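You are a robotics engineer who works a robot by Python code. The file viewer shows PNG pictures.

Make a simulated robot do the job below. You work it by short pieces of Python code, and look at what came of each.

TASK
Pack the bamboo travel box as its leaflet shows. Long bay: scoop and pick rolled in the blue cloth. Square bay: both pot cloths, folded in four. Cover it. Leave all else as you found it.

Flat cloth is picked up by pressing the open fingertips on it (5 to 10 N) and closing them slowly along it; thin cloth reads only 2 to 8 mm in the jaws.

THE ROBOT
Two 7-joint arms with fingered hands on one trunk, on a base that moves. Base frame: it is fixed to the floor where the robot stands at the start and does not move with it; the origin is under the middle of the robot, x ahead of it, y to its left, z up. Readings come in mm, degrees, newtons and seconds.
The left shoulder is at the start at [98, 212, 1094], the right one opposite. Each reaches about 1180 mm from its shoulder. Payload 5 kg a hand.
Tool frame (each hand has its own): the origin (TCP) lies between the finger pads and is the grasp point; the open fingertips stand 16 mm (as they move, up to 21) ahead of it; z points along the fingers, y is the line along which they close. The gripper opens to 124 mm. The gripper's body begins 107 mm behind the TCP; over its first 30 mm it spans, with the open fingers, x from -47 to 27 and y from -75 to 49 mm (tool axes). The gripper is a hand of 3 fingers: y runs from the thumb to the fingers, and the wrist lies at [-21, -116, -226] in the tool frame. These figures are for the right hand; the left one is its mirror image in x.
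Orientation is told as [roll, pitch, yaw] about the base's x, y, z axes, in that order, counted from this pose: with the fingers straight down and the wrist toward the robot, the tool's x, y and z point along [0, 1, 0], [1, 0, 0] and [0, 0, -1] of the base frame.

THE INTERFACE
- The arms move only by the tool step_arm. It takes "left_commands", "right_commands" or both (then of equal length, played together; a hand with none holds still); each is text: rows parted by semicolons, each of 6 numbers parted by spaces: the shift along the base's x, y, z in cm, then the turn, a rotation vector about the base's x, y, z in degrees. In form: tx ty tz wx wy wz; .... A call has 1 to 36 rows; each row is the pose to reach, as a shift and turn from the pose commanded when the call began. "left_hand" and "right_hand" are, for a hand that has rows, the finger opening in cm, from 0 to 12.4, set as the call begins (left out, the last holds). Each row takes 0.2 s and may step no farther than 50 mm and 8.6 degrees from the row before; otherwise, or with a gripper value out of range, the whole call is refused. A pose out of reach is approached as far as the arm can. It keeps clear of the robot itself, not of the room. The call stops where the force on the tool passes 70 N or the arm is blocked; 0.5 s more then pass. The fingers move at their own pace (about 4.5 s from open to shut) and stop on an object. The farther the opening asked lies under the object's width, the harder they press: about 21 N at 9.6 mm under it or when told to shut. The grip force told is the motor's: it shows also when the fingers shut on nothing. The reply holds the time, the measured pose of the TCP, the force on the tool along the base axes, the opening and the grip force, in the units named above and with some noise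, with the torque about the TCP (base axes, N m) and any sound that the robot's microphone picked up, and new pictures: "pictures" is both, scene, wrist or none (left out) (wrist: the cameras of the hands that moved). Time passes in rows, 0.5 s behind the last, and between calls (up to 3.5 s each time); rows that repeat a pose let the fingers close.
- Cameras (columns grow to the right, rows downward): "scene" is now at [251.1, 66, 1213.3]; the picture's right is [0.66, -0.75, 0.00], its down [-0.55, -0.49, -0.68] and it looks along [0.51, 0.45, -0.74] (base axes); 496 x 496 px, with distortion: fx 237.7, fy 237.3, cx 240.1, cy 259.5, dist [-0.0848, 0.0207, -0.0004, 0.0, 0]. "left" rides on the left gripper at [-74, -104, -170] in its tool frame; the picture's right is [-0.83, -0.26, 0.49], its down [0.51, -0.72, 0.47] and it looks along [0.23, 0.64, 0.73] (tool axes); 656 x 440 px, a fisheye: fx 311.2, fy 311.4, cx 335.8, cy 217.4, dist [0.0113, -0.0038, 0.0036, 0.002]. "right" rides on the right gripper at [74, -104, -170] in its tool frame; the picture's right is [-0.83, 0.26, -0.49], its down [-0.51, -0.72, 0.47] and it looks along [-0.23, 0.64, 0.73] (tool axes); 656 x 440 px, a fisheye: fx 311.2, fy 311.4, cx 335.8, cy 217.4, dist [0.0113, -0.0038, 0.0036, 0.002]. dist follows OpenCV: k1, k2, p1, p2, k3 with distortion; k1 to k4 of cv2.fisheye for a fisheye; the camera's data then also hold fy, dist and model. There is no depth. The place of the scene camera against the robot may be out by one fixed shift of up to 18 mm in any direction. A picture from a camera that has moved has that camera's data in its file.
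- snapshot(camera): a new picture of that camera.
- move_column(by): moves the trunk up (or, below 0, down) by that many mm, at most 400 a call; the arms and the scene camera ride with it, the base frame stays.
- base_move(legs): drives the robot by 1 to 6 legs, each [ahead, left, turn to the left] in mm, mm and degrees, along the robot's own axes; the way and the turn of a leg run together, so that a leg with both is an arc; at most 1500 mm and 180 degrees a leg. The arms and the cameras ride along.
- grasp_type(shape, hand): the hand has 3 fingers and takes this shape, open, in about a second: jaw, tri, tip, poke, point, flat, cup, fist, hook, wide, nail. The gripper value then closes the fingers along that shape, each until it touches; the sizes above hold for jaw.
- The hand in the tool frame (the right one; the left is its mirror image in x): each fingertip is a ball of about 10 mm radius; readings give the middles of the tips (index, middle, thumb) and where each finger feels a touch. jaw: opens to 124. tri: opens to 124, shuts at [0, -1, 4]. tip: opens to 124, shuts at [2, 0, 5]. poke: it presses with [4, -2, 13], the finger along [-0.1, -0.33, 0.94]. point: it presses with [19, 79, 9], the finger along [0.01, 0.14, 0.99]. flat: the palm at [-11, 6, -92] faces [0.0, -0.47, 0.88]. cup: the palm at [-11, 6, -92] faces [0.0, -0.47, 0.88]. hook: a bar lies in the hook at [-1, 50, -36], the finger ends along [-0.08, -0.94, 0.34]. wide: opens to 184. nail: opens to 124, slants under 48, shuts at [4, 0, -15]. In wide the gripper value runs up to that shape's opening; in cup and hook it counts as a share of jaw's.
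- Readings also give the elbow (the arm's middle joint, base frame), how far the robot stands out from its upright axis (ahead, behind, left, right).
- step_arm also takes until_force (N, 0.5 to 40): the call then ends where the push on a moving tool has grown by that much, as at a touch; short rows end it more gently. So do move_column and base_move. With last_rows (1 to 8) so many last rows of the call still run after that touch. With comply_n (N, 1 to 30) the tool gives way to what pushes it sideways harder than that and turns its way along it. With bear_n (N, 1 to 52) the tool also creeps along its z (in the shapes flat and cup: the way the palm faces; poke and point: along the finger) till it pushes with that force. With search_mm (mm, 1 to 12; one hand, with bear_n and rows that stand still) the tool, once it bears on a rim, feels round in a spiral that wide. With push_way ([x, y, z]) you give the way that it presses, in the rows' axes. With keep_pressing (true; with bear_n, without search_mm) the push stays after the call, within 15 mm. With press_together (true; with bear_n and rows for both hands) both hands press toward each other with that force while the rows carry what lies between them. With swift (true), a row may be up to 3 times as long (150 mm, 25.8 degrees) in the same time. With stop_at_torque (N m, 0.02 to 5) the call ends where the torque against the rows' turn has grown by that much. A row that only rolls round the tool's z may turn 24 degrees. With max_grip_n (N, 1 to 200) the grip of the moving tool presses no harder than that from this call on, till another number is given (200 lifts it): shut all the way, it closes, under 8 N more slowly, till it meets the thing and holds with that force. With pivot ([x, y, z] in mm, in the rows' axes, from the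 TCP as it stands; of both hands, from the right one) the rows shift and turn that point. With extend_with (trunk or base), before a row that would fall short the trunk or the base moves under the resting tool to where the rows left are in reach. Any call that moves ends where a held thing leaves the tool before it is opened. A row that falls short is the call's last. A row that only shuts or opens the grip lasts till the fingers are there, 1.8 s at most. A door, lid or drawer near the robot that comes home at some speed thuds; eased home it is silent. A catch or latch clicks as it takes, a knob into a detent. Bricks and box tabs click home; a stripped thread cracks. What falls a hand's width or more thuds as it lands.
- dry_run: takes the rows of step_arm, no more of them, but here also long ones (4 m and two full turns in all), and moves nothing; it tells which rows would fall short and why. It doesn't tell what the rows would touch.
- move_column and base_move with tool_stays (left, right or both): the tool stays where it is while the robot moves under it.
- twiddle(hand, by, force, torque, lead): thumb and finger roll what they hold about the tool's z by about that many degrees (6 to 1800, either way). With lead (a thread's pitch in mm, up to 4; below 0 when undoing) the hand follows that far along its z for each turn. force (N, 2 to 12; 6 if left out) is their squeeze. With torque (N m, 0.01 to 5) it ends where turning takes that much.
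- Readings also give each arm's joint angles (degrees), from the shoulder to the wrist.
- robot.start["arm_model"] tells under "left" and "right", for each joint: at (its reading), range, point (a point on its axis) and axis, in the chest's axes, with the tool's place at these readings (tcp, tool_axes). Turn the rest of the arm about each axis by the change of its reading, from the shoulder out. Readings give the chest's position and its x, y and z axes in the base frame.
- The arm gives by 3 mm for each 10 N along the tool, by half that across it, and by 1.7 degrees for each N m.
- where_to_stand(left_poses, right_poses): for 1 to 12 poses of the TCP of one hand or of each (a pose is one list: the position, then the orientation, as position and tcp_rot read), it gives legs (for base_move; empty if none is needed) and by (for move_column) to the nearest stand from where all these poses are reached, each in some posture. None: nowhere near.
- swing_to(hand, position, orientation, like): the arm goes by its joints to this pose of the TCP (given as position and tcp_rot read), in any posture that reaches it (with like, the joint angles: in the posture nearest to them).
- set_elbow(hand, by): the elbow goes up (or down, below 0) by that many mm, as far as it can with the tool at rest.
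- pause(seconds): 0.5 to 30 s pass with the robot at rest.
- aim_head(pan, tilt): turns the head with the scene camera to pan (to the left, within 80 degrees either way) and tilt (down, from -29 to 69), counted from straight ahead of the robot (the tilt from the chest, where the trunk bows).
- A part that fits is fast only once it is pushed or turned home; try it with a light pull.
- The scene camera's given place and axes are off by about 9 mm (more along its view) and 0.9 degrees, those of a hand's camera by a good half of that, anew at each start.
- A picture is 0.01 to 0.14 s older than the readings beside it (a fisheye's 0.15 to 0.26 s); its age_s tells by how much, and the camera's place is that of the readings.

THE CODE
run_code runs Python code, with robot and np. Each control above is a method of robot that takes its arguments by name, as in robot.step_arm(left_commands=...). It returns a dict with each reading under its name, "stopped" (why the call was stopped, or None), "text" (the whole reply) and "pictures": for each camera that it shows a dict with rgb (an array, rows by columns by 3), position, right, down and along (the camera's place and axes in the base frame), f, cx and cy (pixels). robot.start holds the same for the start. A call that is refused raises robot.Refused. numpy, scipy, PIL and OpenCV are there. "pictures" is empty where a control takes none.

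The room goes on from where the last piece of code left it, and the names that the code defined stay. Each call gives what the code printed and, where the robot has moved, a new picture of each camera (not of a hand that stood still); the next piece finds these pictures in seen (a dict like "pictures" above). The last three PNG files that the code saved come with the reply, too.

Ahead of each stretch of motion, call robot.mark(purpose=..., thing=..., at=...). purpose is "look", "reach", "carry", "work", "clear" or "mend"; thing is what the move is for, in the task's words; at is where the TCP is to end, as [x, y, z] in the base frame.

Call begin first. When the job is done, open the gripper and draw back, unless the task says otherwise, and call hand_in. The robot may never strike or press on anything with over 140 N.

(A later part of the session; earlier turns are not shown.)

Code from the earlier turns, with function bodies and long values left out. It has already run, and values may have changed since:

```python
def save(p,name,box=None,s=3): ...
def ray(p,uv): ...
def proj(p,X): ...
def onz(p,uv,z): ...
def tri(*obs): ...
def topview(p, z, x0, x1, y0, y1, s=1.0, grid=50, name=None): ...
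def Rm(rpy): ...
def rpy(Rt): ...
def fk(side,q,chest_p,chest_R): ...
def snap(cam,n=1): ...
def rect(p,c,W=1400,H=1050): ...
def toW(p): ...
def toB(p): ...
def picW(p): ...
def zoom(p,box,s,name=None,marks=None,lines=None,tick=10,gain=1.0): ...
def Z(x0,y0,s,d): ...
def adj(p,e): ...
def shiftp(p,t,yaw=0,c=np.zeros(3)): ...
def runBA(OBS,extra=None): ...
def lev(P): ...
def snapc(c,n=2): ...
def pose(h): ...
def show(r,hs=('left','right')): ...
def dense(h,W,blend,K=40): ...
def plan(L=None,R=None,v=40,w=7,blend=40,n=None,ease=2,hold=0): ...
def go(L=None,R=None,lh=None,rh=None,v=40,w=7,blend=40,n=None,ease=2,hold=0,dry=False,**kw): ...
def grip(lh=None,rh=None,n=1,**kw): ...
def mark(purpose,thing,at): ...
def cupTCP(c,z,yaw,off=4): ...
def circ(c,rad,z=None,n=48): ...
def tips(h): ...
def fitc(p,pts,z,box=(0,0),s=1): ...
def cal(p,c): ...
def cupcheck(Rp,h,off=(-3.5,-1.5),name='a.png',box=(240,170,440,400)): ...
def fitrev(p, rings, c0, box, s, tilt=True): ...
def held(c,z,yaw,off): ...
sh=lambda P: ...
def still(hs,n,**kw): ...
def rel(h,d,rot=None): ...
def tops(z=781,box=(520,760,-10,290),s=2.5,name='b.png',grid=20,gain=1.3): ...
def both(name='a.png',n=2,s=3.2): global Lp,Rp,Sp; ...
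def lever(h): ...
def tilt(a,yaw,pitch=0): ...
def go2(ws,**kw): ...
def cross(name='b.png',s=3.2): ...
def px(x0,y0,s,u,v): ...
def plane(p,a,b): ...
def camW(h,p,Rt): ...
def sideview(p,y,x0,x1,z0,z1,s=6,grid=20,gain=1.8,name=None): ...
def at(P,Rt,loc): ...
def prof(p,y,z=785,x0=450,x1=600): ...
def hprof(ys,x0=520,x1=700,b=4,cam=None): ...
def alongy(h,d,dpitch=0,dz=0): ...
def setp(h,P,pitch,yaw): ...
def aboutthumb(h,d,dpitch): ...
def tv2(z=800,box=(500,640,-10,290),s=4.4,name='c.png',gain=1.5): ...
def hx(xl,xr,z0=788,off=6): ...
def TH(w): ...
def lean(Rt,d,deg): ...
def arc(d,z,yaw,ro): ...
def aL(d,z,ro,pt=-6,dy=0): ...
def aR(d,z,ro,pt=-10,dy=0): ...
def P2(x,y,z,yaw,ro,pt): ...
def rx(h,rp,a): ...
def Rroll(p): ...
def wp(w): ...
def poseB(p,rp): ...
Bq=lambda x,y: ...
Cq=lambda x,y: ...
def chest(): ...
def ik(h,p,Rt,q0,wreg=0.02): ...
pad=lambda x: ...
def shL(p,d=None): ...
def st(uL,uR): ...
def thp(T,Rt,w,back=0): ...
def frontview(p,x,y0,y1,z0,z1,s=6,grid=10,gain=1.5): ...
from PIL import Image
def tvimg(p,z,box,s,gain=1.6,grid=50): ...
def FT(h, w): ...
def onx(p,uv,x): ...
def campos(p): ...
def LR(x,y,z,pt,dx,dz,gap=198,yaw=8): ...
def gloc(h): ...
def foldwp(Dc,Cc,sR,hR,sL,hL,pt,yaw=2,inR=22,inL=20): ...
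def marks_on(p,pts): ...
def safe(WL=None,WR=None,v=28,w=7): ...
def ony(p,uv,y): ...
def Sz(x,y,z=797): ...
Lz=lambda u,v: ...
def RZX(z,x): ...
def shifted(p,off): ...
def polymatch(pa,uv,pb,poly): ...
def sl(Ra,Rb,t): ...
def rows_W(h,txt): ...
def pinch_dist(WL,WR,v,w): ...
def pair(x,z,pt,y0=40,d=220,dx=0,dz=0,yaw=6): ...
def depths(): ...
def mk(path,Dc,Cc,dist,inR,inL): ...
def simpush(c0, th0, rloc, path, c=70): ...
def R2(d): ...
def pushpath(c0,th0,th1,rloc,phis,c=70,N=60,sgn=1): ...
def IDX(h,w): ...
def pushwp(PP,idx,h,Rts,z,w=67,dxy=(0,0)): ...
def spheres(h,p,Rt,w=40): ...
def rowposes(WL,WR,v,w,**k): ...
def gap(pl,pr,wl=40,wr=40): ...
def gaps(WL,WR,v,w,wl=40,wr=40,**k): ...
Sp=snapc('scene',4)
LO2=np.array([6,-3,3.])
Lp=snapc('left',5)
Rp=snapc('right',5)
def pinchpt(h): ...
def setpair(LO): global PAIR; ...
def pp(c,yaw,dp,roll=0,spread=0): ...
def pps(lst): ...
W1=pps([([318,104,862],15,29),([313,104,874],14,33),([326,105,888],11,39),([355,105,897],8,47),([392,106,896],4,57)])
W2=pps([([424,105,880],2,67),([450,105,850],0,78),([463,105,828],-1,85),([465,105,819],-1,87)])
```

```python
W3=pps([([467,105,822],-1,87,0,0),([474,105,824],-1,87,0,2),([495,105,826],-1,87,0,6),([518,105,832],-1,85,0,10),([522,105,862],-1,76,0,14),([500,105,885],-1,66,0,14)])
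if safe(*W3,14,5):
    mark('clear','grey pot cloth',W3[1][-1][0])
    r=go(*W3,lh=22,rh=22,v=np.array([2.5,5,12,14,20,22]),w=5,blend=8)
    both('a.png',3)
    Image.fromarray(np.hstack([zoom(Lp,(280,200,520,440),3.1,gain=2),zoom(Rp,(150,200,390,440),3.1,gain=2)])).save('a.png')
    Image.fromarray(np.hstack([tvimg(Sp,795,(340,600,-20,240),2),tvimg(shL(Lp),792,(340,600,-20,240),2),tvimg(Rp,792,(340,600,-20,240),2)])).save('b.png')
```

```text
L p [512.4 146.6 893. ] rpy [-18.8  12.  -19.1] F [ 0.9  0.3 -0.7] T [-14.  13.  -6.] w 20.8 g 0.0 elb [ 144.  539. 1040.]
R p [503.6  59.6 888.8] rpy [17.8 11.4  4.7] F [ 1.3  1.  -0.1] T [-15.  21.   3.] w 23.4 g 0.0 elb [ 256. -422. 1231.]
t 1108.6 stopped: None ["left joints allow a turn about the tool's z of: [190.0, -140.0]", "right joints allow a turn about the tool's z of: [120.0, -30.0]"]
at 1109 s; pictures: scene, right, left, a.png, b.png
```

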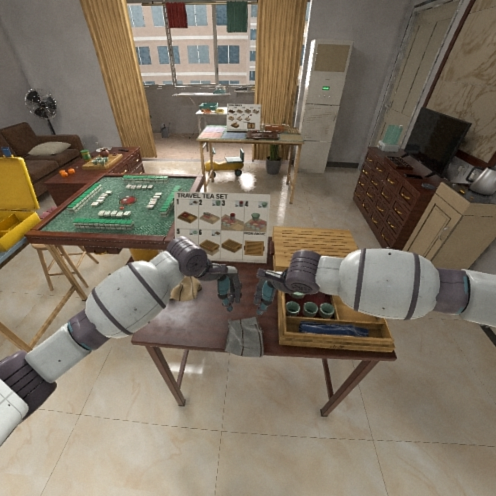

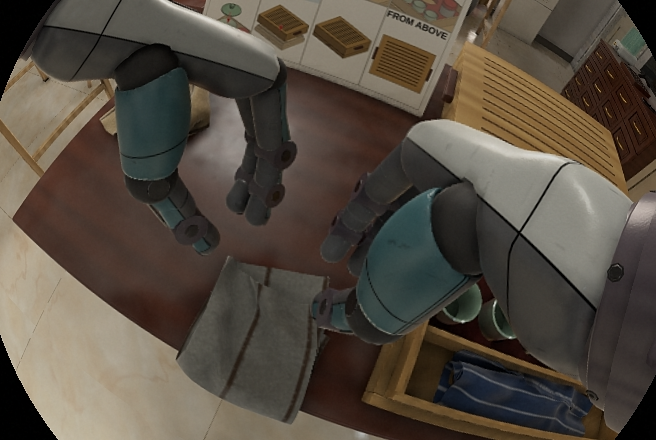

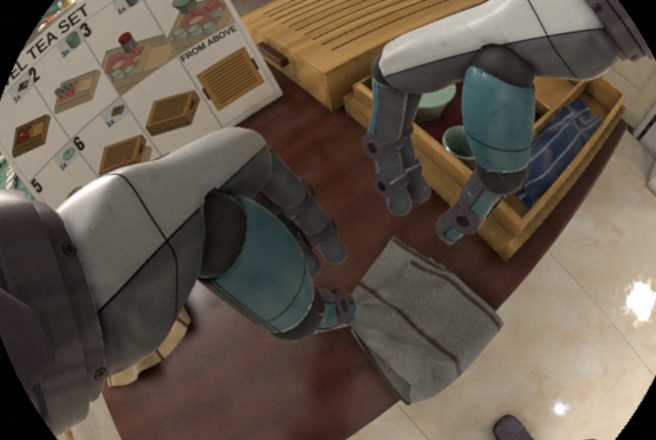

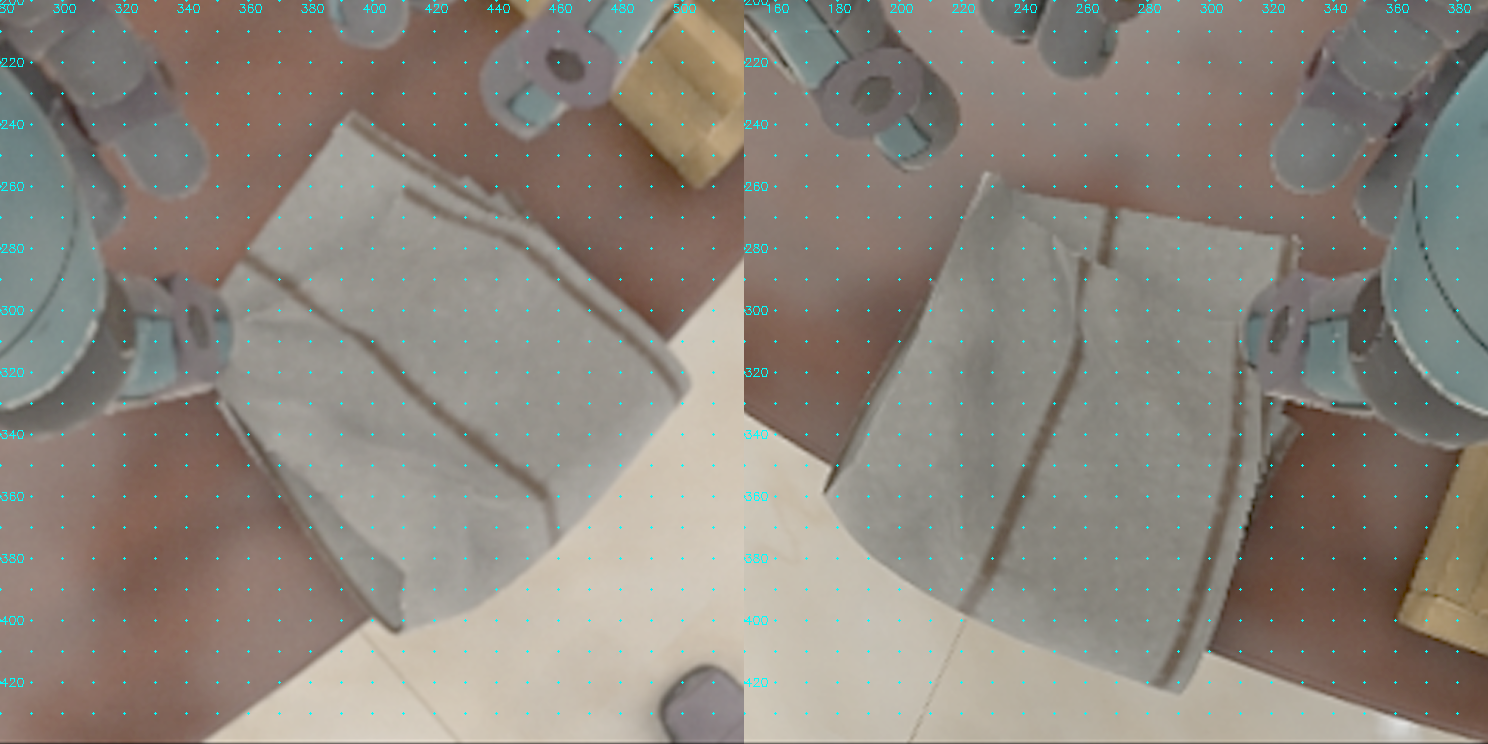

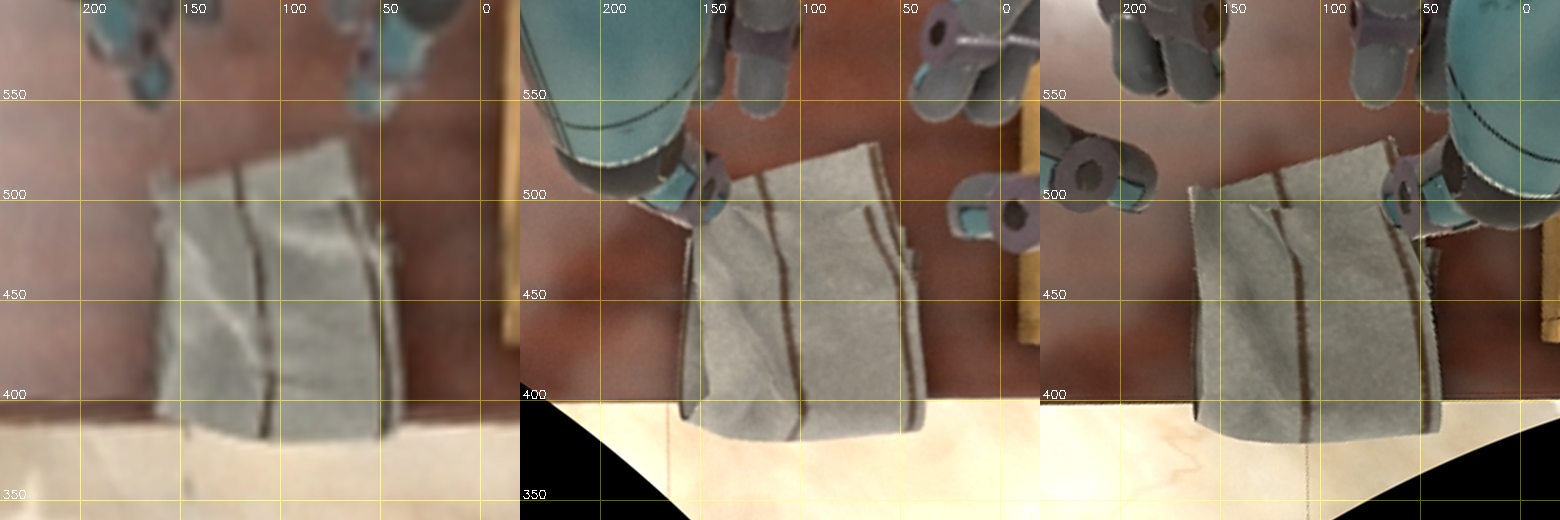

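```python
RLs=Rm([0,-45,-16]); RRs=Rm([0,-45,16])
WL=[[450,150,885,-11,-8,-17],[385,152,850,-3,-32,-16],thp(np.array([338,156,768])+LO2,RLs,56)]
WR=[[444,54,881,10,-8,10],[379,52,846,3,-32,15],thp([338,46,768],RRs,56)]
print(gaps(WL,WR,25,6,56,56), gap(thp(np.array([385,146,780])+LO2,RLs,0),thp([385,58,780],RRs,0),0,0))
if safe(WL,WR,25,6):
    mark('reach','grey pot cloth',WR[-1][0])
    r=go(WL,WR,lh=56,rh=56,v=25,w=6)
    print(tips('left'),tips('right'))
    both('a.png',3)
    Image.fromarray(np.hstack([zoom(Lp,(280,170,480,370),3.8,gain=2),zoom(Rp,(190,170,390,370),3.8,gain=2)])).save('a.png')
    Image.fromarray(tvimg(Sp,792,(340,600,-20,240),3)).save('b.png')
```

```text
[(31, 0, 0), (29, 0, 0), (27, 0, 0), (26, 0, 0), (25, 0, 0), (25, 0, 0), (24, 0, 0), (23, 0, 0), (22, 0, 0), (19, 0, 0), (15, 0, 0), (10, 0, 0), (9, 0, 0)] (-2, 0, 0)
L p [367.8 146.9 801.4] rpy [  0.2 -44.8 -16. ] F [0.7 0.5 1. ] T [  4.  22. -18.] w 53.5 g 0.1 elb [-258.  417.  935.]
R p [362.2  52.5 798. ] rpy [ -0.2 -45.1  16.3] F [ 1.  -0.5 -0.8] T [ 5. -6. 19.] w 54.3 g 0.0 elb [ 122. -433. 1070.]
t 1111.6 stopped: None ["left joints allow a turn about the tool's z of: [300.0, -10.0]", "right joints allow a turn about the tool's z of: [160.0, -300.0]"]
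[[395.  130.1 824.5]
 [401.5 153.3 824.7]
 [344.4 153.4 772.5]] [[387.9  69.1 820.7]
 [395.1  45.3 820.6]
 [337.4  45.2 768.4]]
at 1112 s; pictures: scene, right, left, a.png, b.png
```

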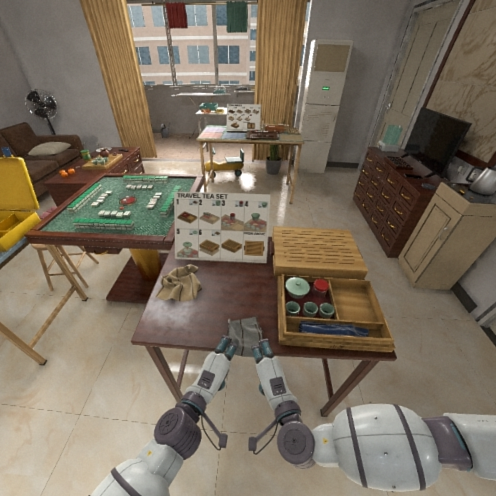

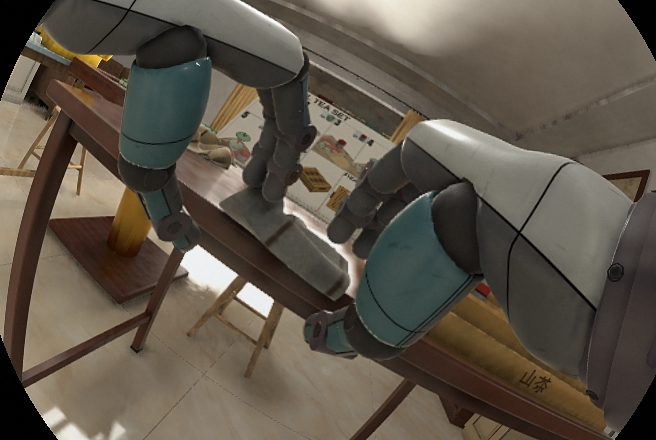

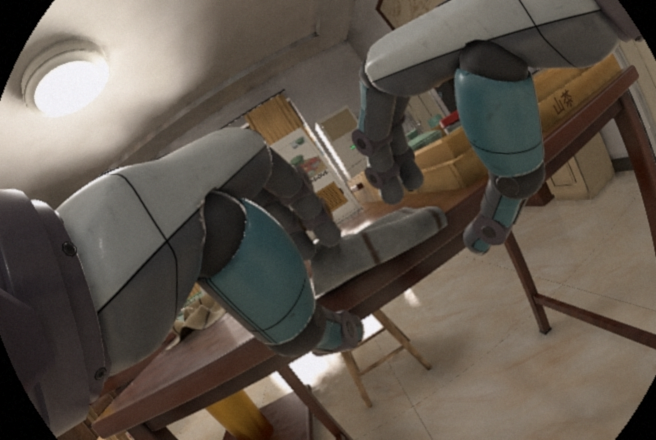

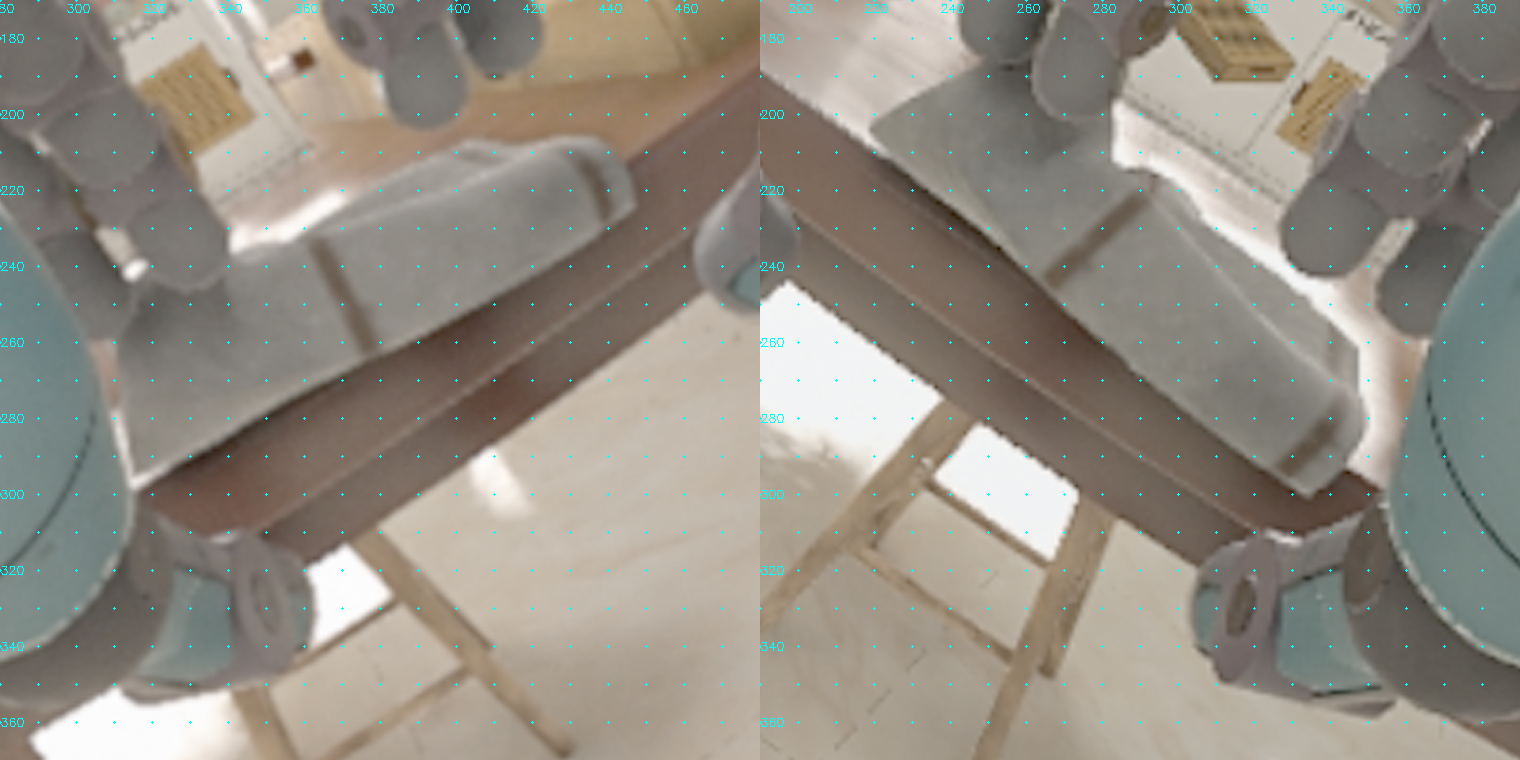

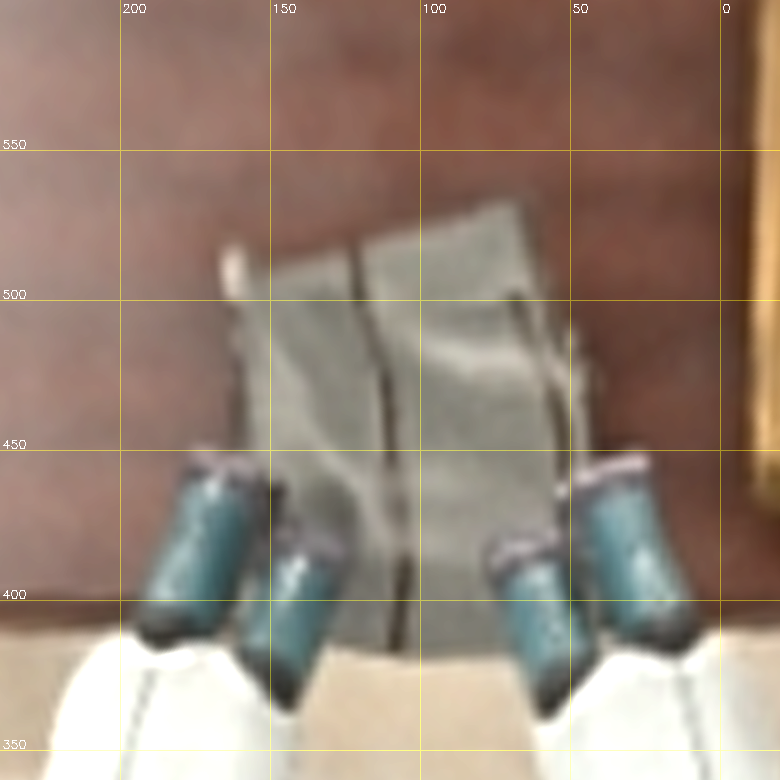

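```python
def st2(uL,uR): return tri((shifted(Lp,-LO2),uL),(Rp,uR))
print(shL(Lp)['position']-Lp['position'], shifted(Lp,LO2)['position']-Lp['position'])
for k,(a,b) in dict(st=((363,233),(293,217)),sb=((377,263),(267,244)),ht=((430,211),(343,277)),hb=((440,229),(327,294)),lc=((315,298),(219,204)),lt=((317,247),(252,187))).items():
    print(k,st(a,b))
```

```text
[-6. -1. -5.] [-6.  3. -3.]
st (array([391.1, 106.1, 807.4]), array([3., 3.]))
sb (array([381.2, 110.4, 781.9]), array([1.2, 1.2]))
ht (array([402.8,  46.5, 787.9]), array([1.6, 1.6]))
hb (array([391.7,  50.4, 772.2]), array([0.9, 0.9]))
lc (array([392.7, 166.1, 782.8]), array([1.9, 1.9]))
lt (array([373.2, 141.3, 815.7]), array([1.1, 1.1]))
at 1112 s; pictures: none, as the robot has not moved
```

```python
Ls=shifted(Lp,-LO2)
for k,(a,b,x_) in dict(st=((363,233),(293,217),402),sb=((377,263),(267,244),386),ht=((430,211),(343,277),398),hb=((440,229),(327,294),388),hemtip=((447,222),(335,300),385),lc=((315,298),(219,204),391),lt=((317,247),(252,187),410)).items():
    print(k,onx(Ls,a,x_).round(),onx(Rp,b,x_).round())
print(onx(Rp,(200,197),399),onx(Rp,(352,299),399),onx(Ls,(460,203),399),Rp['position'],Ls['position'])
```

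```text
st [402. 105. 812.] [402. 107. 809.]
sb [386. 109. 791.] [386. 111. 782.]
ht [398.  50. 798.] [398.  47. 791.]
hb [388.  54. 784.] [388.  51. 774.]
hemtip [385.  47. 786.] [385.  43. 774.]
lc [391. 162. 792.] [391. 165. 785.]
lt [410. 141. 822.] [410. 154. 810.]
[399.  187.8 778.5] [399.   30.5 778.8] [399.   23.2 788.8] [151.7  66.2 841.5] [164.  126.5 850.6]
at 1112 s; pictures: none, as the robot has not moved
```

```python
RLs=Rm([0,-45,-17.5]); RRs=Rm([0,-45,17.5])
WR=[at([410,58,816],RRs,FT('right',44)),at([418,59,806],RRs,FT('right',34)),at([417,59,799],RRs,FT('right',32)),at([407,58,798],RRs,FT('right',32)),at([398,57,798],RRs,FT('right',32))]
WL=[thp(np.array([352,153,769])+LO2,RLs,54),thp(np.array([364,151,768])+LO2,RLs,54),thp(np.array([372,149,768])+LO2,RLs,54),thp(np.array([378,148,768])+LO2,RLs,54),thp(np.array([381,147,768])+LO2,RLs,54)]
print(gaps(WL,WR,6,6,54,34,n=11,ease=1))
mark('work','grey pot cloth',WR[-1][0])
r=go(WL,WR,rh=32,n=11,ease=1,blend=4)
print(tips('left'),tips('right'))
both('a.png',3)
Image.fromarray(np.hstack([zoom(Lp,(280,170,480,370),3.8,gain=2),zoom(Rp,(190,170,390,370),3.8,gain=2)])).save('a.png')
Image.fromarray(tvimg(Sp,792,(340,600,-20,240),3)).save('b.png')
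```

```text
[(11, 0, 0), (12, 0, 0), (14, 0, 0), (16, 0, 0), (15, 0, 0), (13, 0, 0), (11, 0, 0), (11, 0, 0), (13, 0, 0), (15, 0, 0), (17, 0, 0)]
L p [410.5 136.2 800. ] rpy [  0.2 -44.8 -17.5] F [0.9 0.5 1.2] T [  5.  23. -21.] w 53.5 g 0.0 elb [-203.  435.  925.]
R p [375.7  54.  783. ] rpy [ -0.3 -44.9  17.4] F [ 1.1 -0.6 -1.2] T [  9. -10.  21.] w 31.9 g 0.1 elb [ 127. -428. 1070.]
t 1114.2 stopped: None ["left joints allow a turn about the tool's z of: [120.0, -20.0]", "right joints allow a turn about the tool's z of: [160.0, -120.0]"]
[[437.3 118.7 823.1]
 [444.3 141.7 823.3]
 [387.3 143.3 771.1]] [[392.4  68.9 797.7]
 [400.8  46.4 797.4]
 [360.1  49.6 761.3]]
at 1114 s; pictures: scene, right, left, a.png, b.png
```

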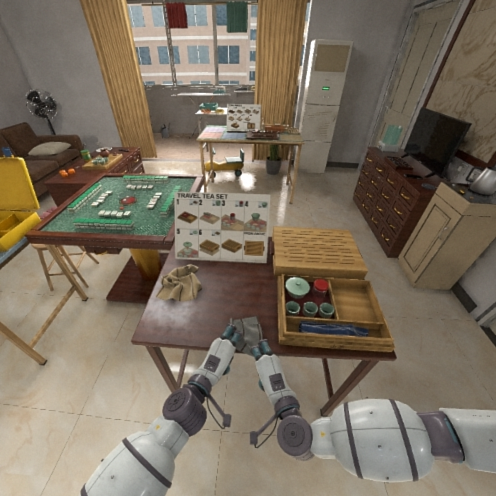

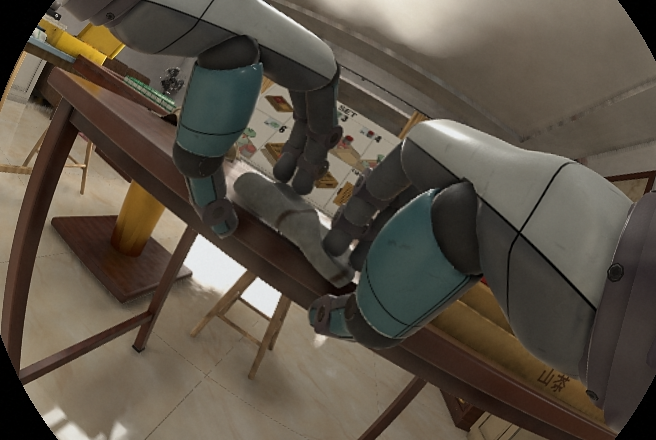

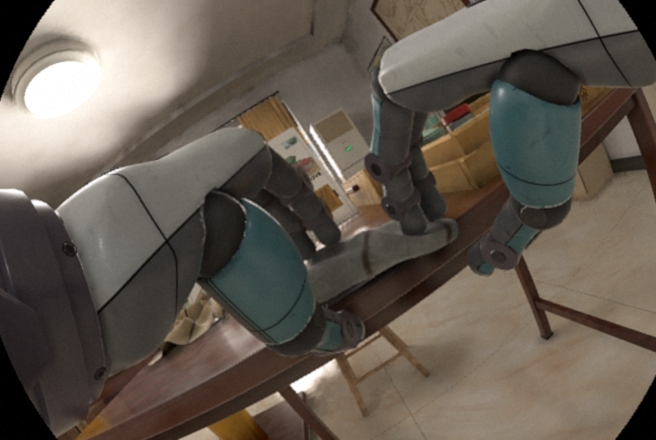

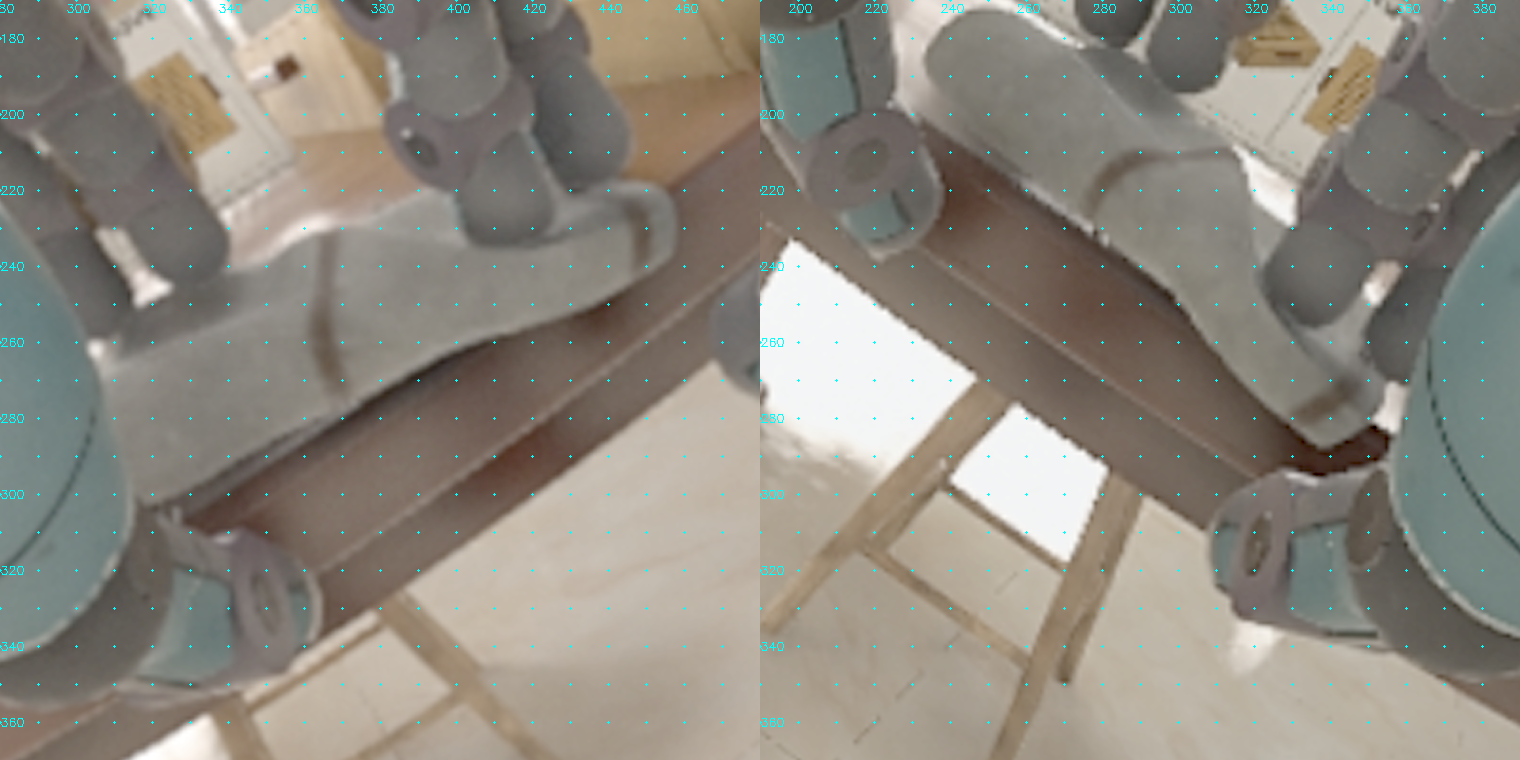

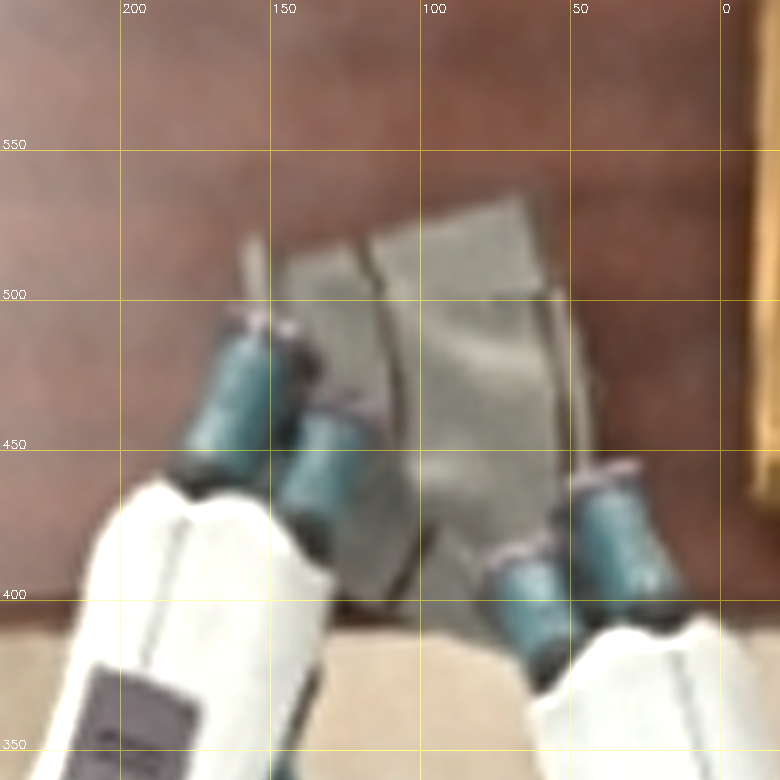

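```python
WL=[at([436,132,817],RLs,FT('left',48)),at([422,135,811],RLs,FT('left',40)),at([408,138,807],RLs,FT('left',36)),at([397,139,805],RLs,FT('left',36))]
WR=[at([396,57.5,797],RRs,FT('right',32)),at([393,57,796],RRs,FT('right',32)),at([389,57,795],RRs,FT('right',32)),at([385,57,793],RRs,FT('right',32))]
print(gaps(WL,WR,6,6,40,34,n=9,ease=1))
mark('mend','grey pot cloth',WL[-1][0])
r=go(WL,WR,lh=36,n=9,ease=1,blend=4)
print(tips('left'),tips('right'))
both('a.png',3)
Image.fromarray(np.hstack([zoom(Lp,(280,170,480,370),3.8,gain=2),zoom(Rp,(190,170,390,370),3.8,gain=2)])).save('a.png')
Image.fromarray(tvimg(Sp,792,(340,600,-20,240),3)).save('b.png')
```

```text
[(16, 0, 0), (16, 0, 0), (16, 0, 0), (15, 0, 0), (15, 0, 0), (15, 0, 0), (16, 0, 0), (16, 0, 0), (16, 0, 0)]
L p [373.1 142.7 789.3] rpy [ -0.2 -45.5 -17.3] F [1.3 0.5 1.2] T [  4.  26. -24.] w 37.0 g 0.0 elb [-255.  405.  932.]
R p [363.5  53.  778.3] rpy [  0.5 -45.1  17.4] F [ 1.3 -0.9 -1. ] T [10. -9. 28.] w 31.9 g 0.0 elb [ 120. -430. 1067.]
t 1116.5 stopped: None ["left joints allow a turn about the tool's z of: [130.0, -10.0]", "right joints allow a turn about the tool's z of: [160.0, -120.0]"]
[[391.8 127.8 806.3]
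 [399.3 149.9 806.2]
 [357.  147.9 766.8]] [[380.   67.8 793.2]
 [388.7  45.5 792.6]
 [347.9  48.7 756.6]]
at 1117 s; pictures: scene, right, left, a.png, b.png
```

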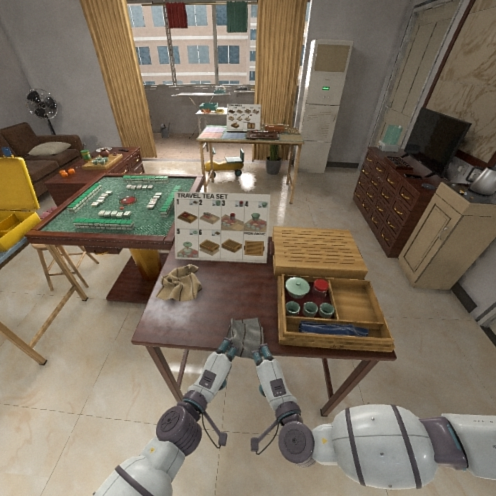

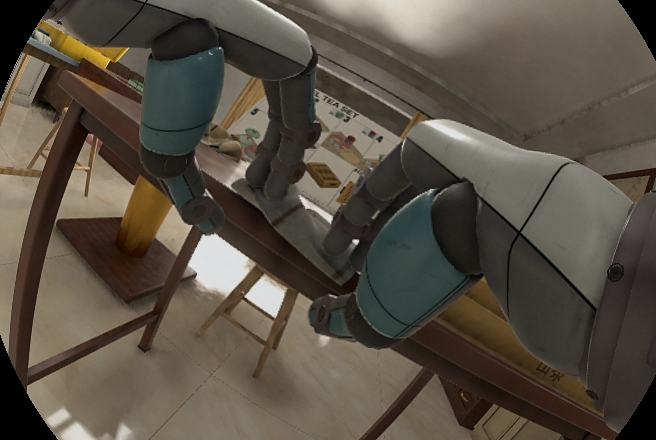

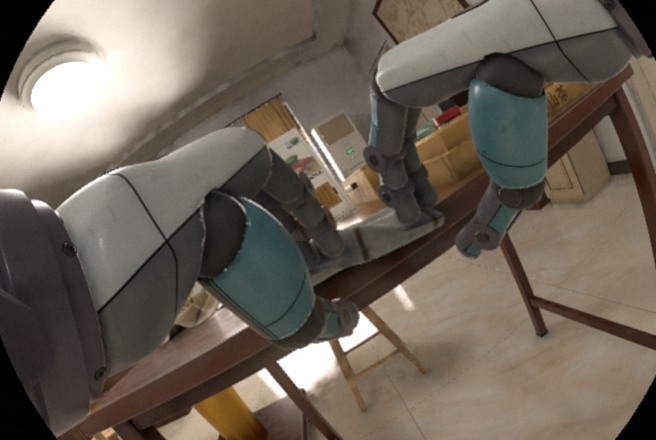

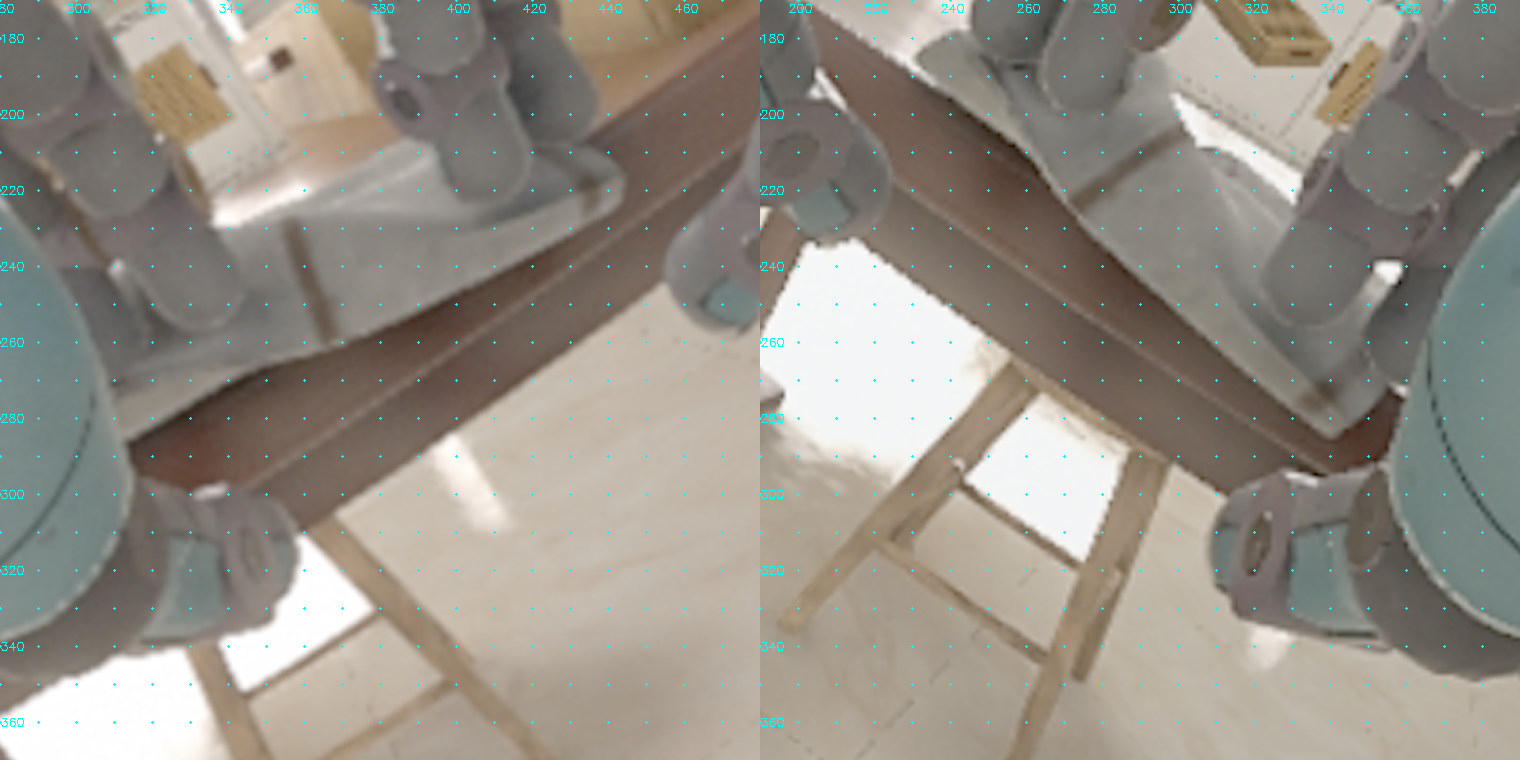

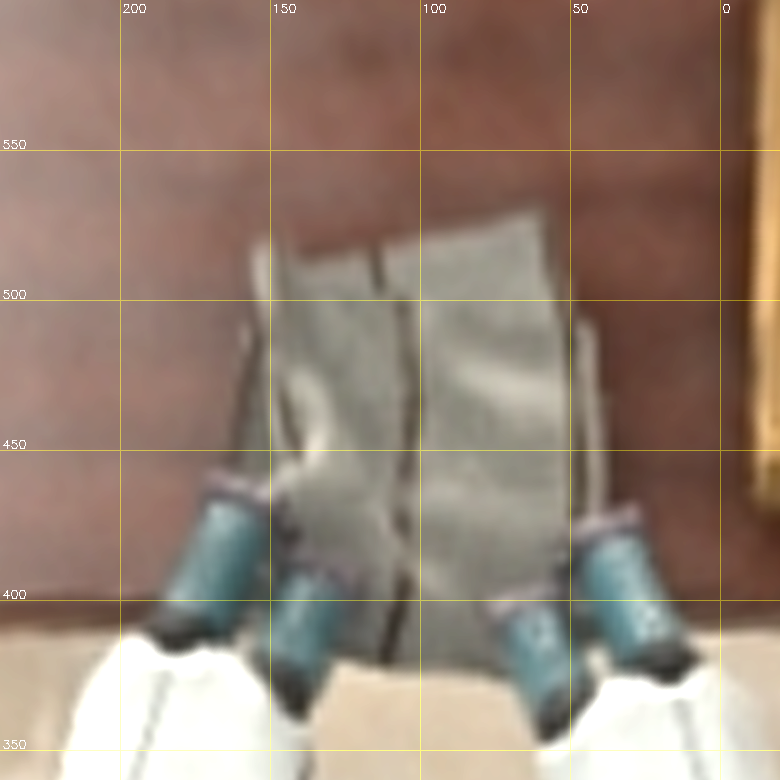

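```python
Rth=Rm([0,-15,-25])
pl,Ra=pose('left')
WL=[(pl+[-3,2,28],Ra),thp([400,140,845],Rm([0,-32,-21]),37),thp([480,105,842],Rm([0,-19,-24]),37),thp([515,88,820],Rth,37)]
print(gaps(WL,None,22,6,37,32))
if safe(WL,None,22,6):
    mark('mend','grey pot cloth',WL[-1][0])
    r=go(WL,None,v=22,w=6,blend=20)
    print(tips('left'))
    both('a.png',3)
    Image.fromarray(zoom(Lp,(280,200,520,440),4,gain=2)).save('a.png')
    Image.fromarray(np.hstack([tvimg(Sp,785,(340,600,-20,240),2.6),tvimg(Lp,790,(340,600,-20,240),2.6)])).save('b.png')
```

```text
[(18, 0, 0), (23, 0, 0), (36, 0, 0), (53, 9, 8), (55, 12, 8), (56, 12, 8), (60, 13, 8), (63, 13, 8), (70, 13, 8), (75, 0, 6), (71, 0, 6), (69, 0, 6), (69, 0, 6)]
L p [540.7  75.8 831.5] rpy [ -0.2 -14.6 -25.1] F [0.7 0.6 0.1] T [ -9.  11. -13.] w 37.2 g 0.2 elb [111. 506. 997.]
t 1119.5 stopped: None ["left joints allow a turn about the tool's z of: [230.0, -140.0]"]
[[562.3  56.1 834.7]
 [572.6  77.1 834.2]
 [517.2  87.1 820.9]]
at 1120 s; pictures: scene, left, a.png, b.png
```

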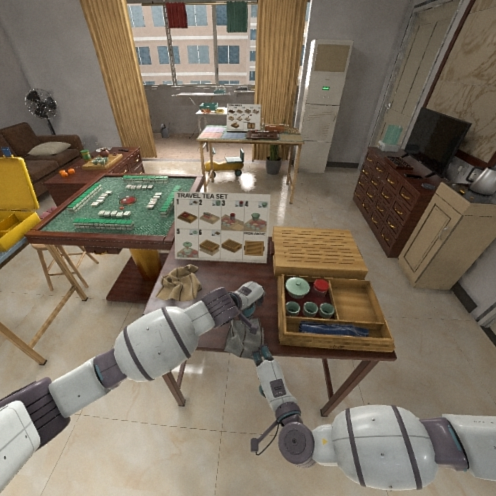

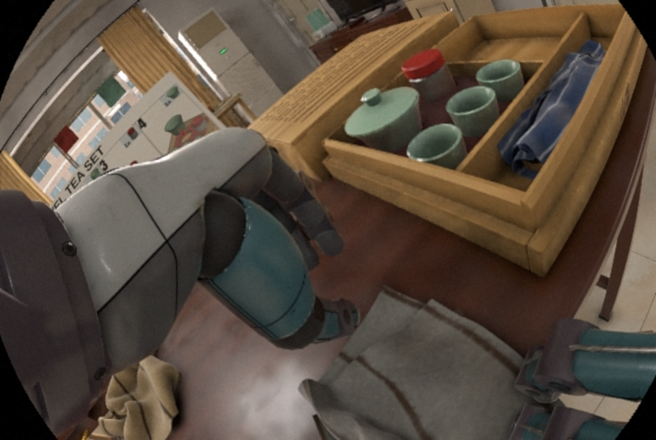

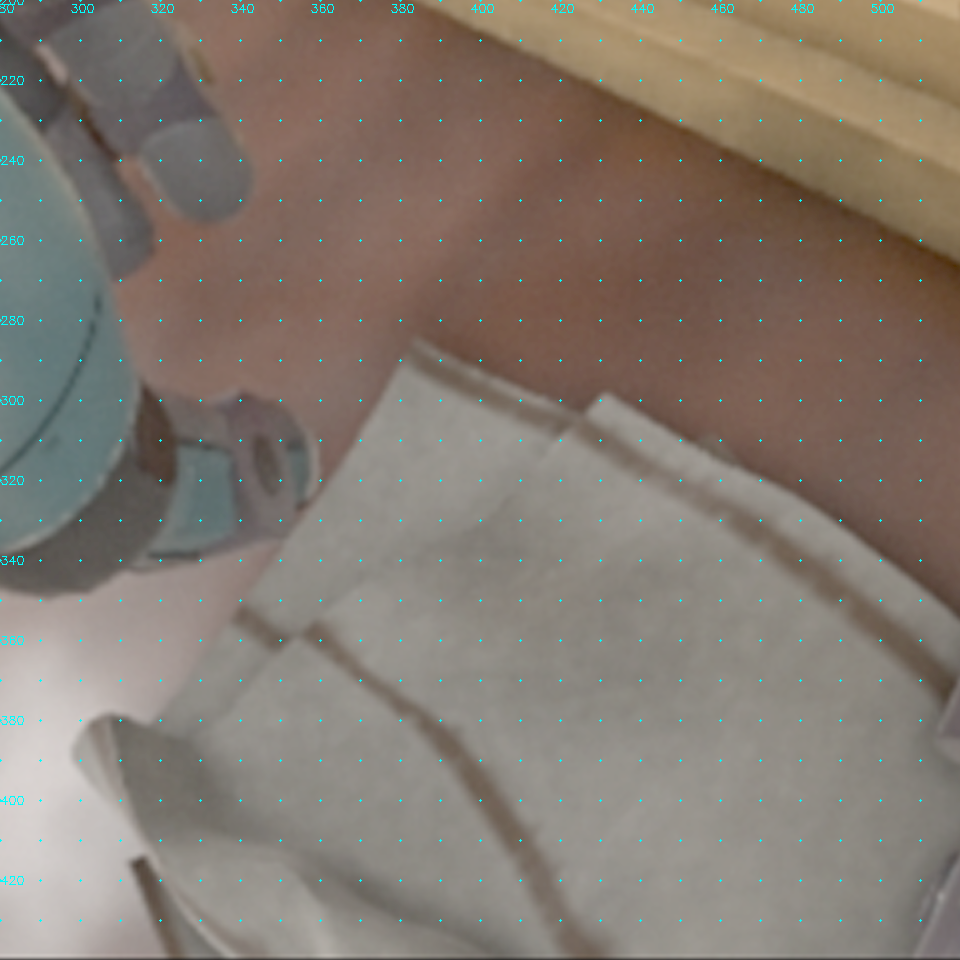

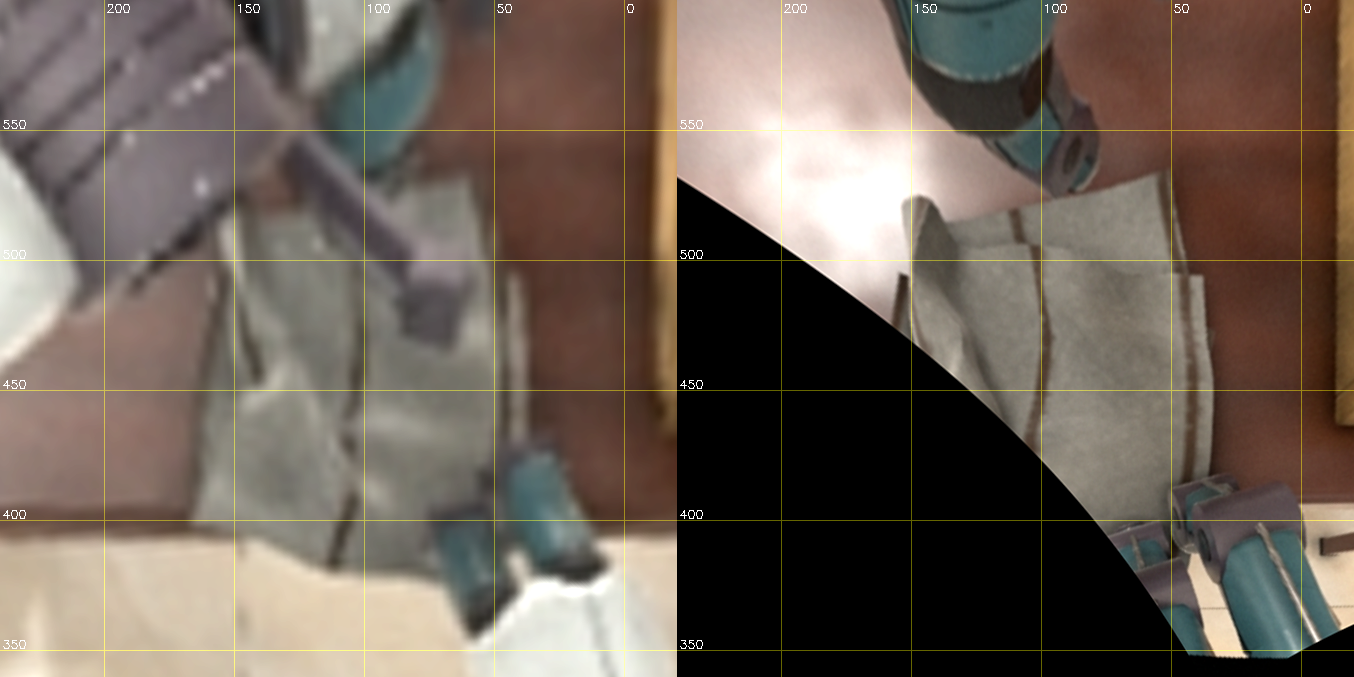

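```python
Rth=pose('left')[1]
mark('mend','grey pot cloth',thp([501,77,797],Rth,37)[0])
r=go([thp([524,79,806],Rth,37),thp([524,78,792],Rth,37)],None,v=5,ease=1,blend=4,until_force=1.5)
print(tips('left'))
t0=tips('left')[2]; pl,Ra=pose('left')
```

```text
L p [548.5  67.  807.8] rpy [ -0.2 -14.6 -25.1] F [0.7 0.4 0.7] T [ -3.  14. -10.] w 37.2 g 0.1 elb [112. 490. 989.]
t 1121.7 stopped: stopped in row 8 (left hand): the force on the tool changed by as much as was asked; the commanded pose now lies on the row's line, as far along as the tool got ["left joints allow a turn about the tool's z of: [230.0, -150.0]", "stopped in row 8 (left hand): the force on the tool changed by as much as was asked; the commanded pose now lies on the row's line, as far along as the tool got"]
[[570.1  47.2 811. ]
 [580.4  68.2 810.5]
 [525.   78.2 797.2]]
at 1122 s; pictures: scene, left
```

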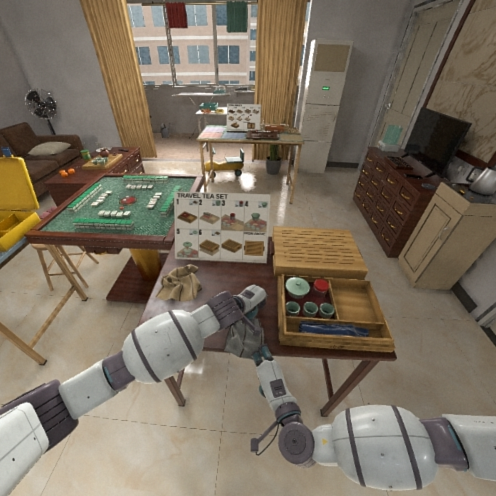

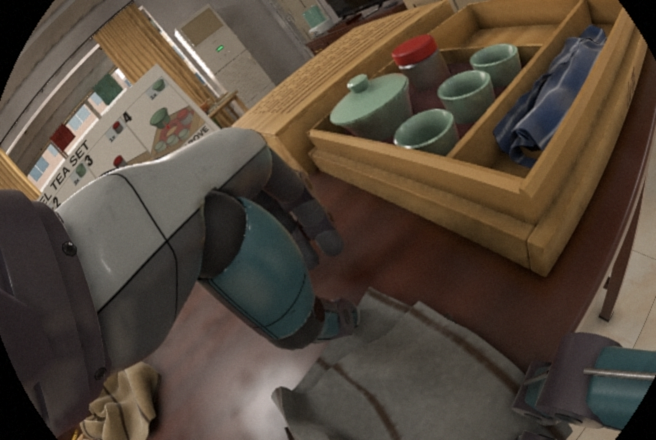

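```python
r=go([(pl+[-24,-1,-0.6],Ra)],None,n=7,ease=1)
print(tips('left'))
both('a.png',3)
Image.fromarray(zoom(Lp,(280,200,520,440),4,gain=2)).save('a.png')
Image.fromarray(np.hstack([tvimg(Sp,785,(340,600,-20,240),2.6),tvimg(Lp,790,(340,600,-20,240),2.6)])).save('b.png')
```

```text
L p [524.6  66.3 808.3] rpy [ -0.2 -14.6 -25. ] F [2.  0.4 3.5] T [ -1.  22. -14.] w 37.4 g 0.0 elb [ 96. 497. 984.]
t 1123.6 stopped: None ['left_touch: [-, -, [-3.9, -33.9, 16.0]]', "left joints allow a turn about the tool's z of: [240.0, -140.0]"]
[[546.2  46.6 811.5]
 [556.4  67.7 811. ]
 [500.2  77.5 797.7]]
at 1124 s; pictures: scene, left, a.png, b.png
```

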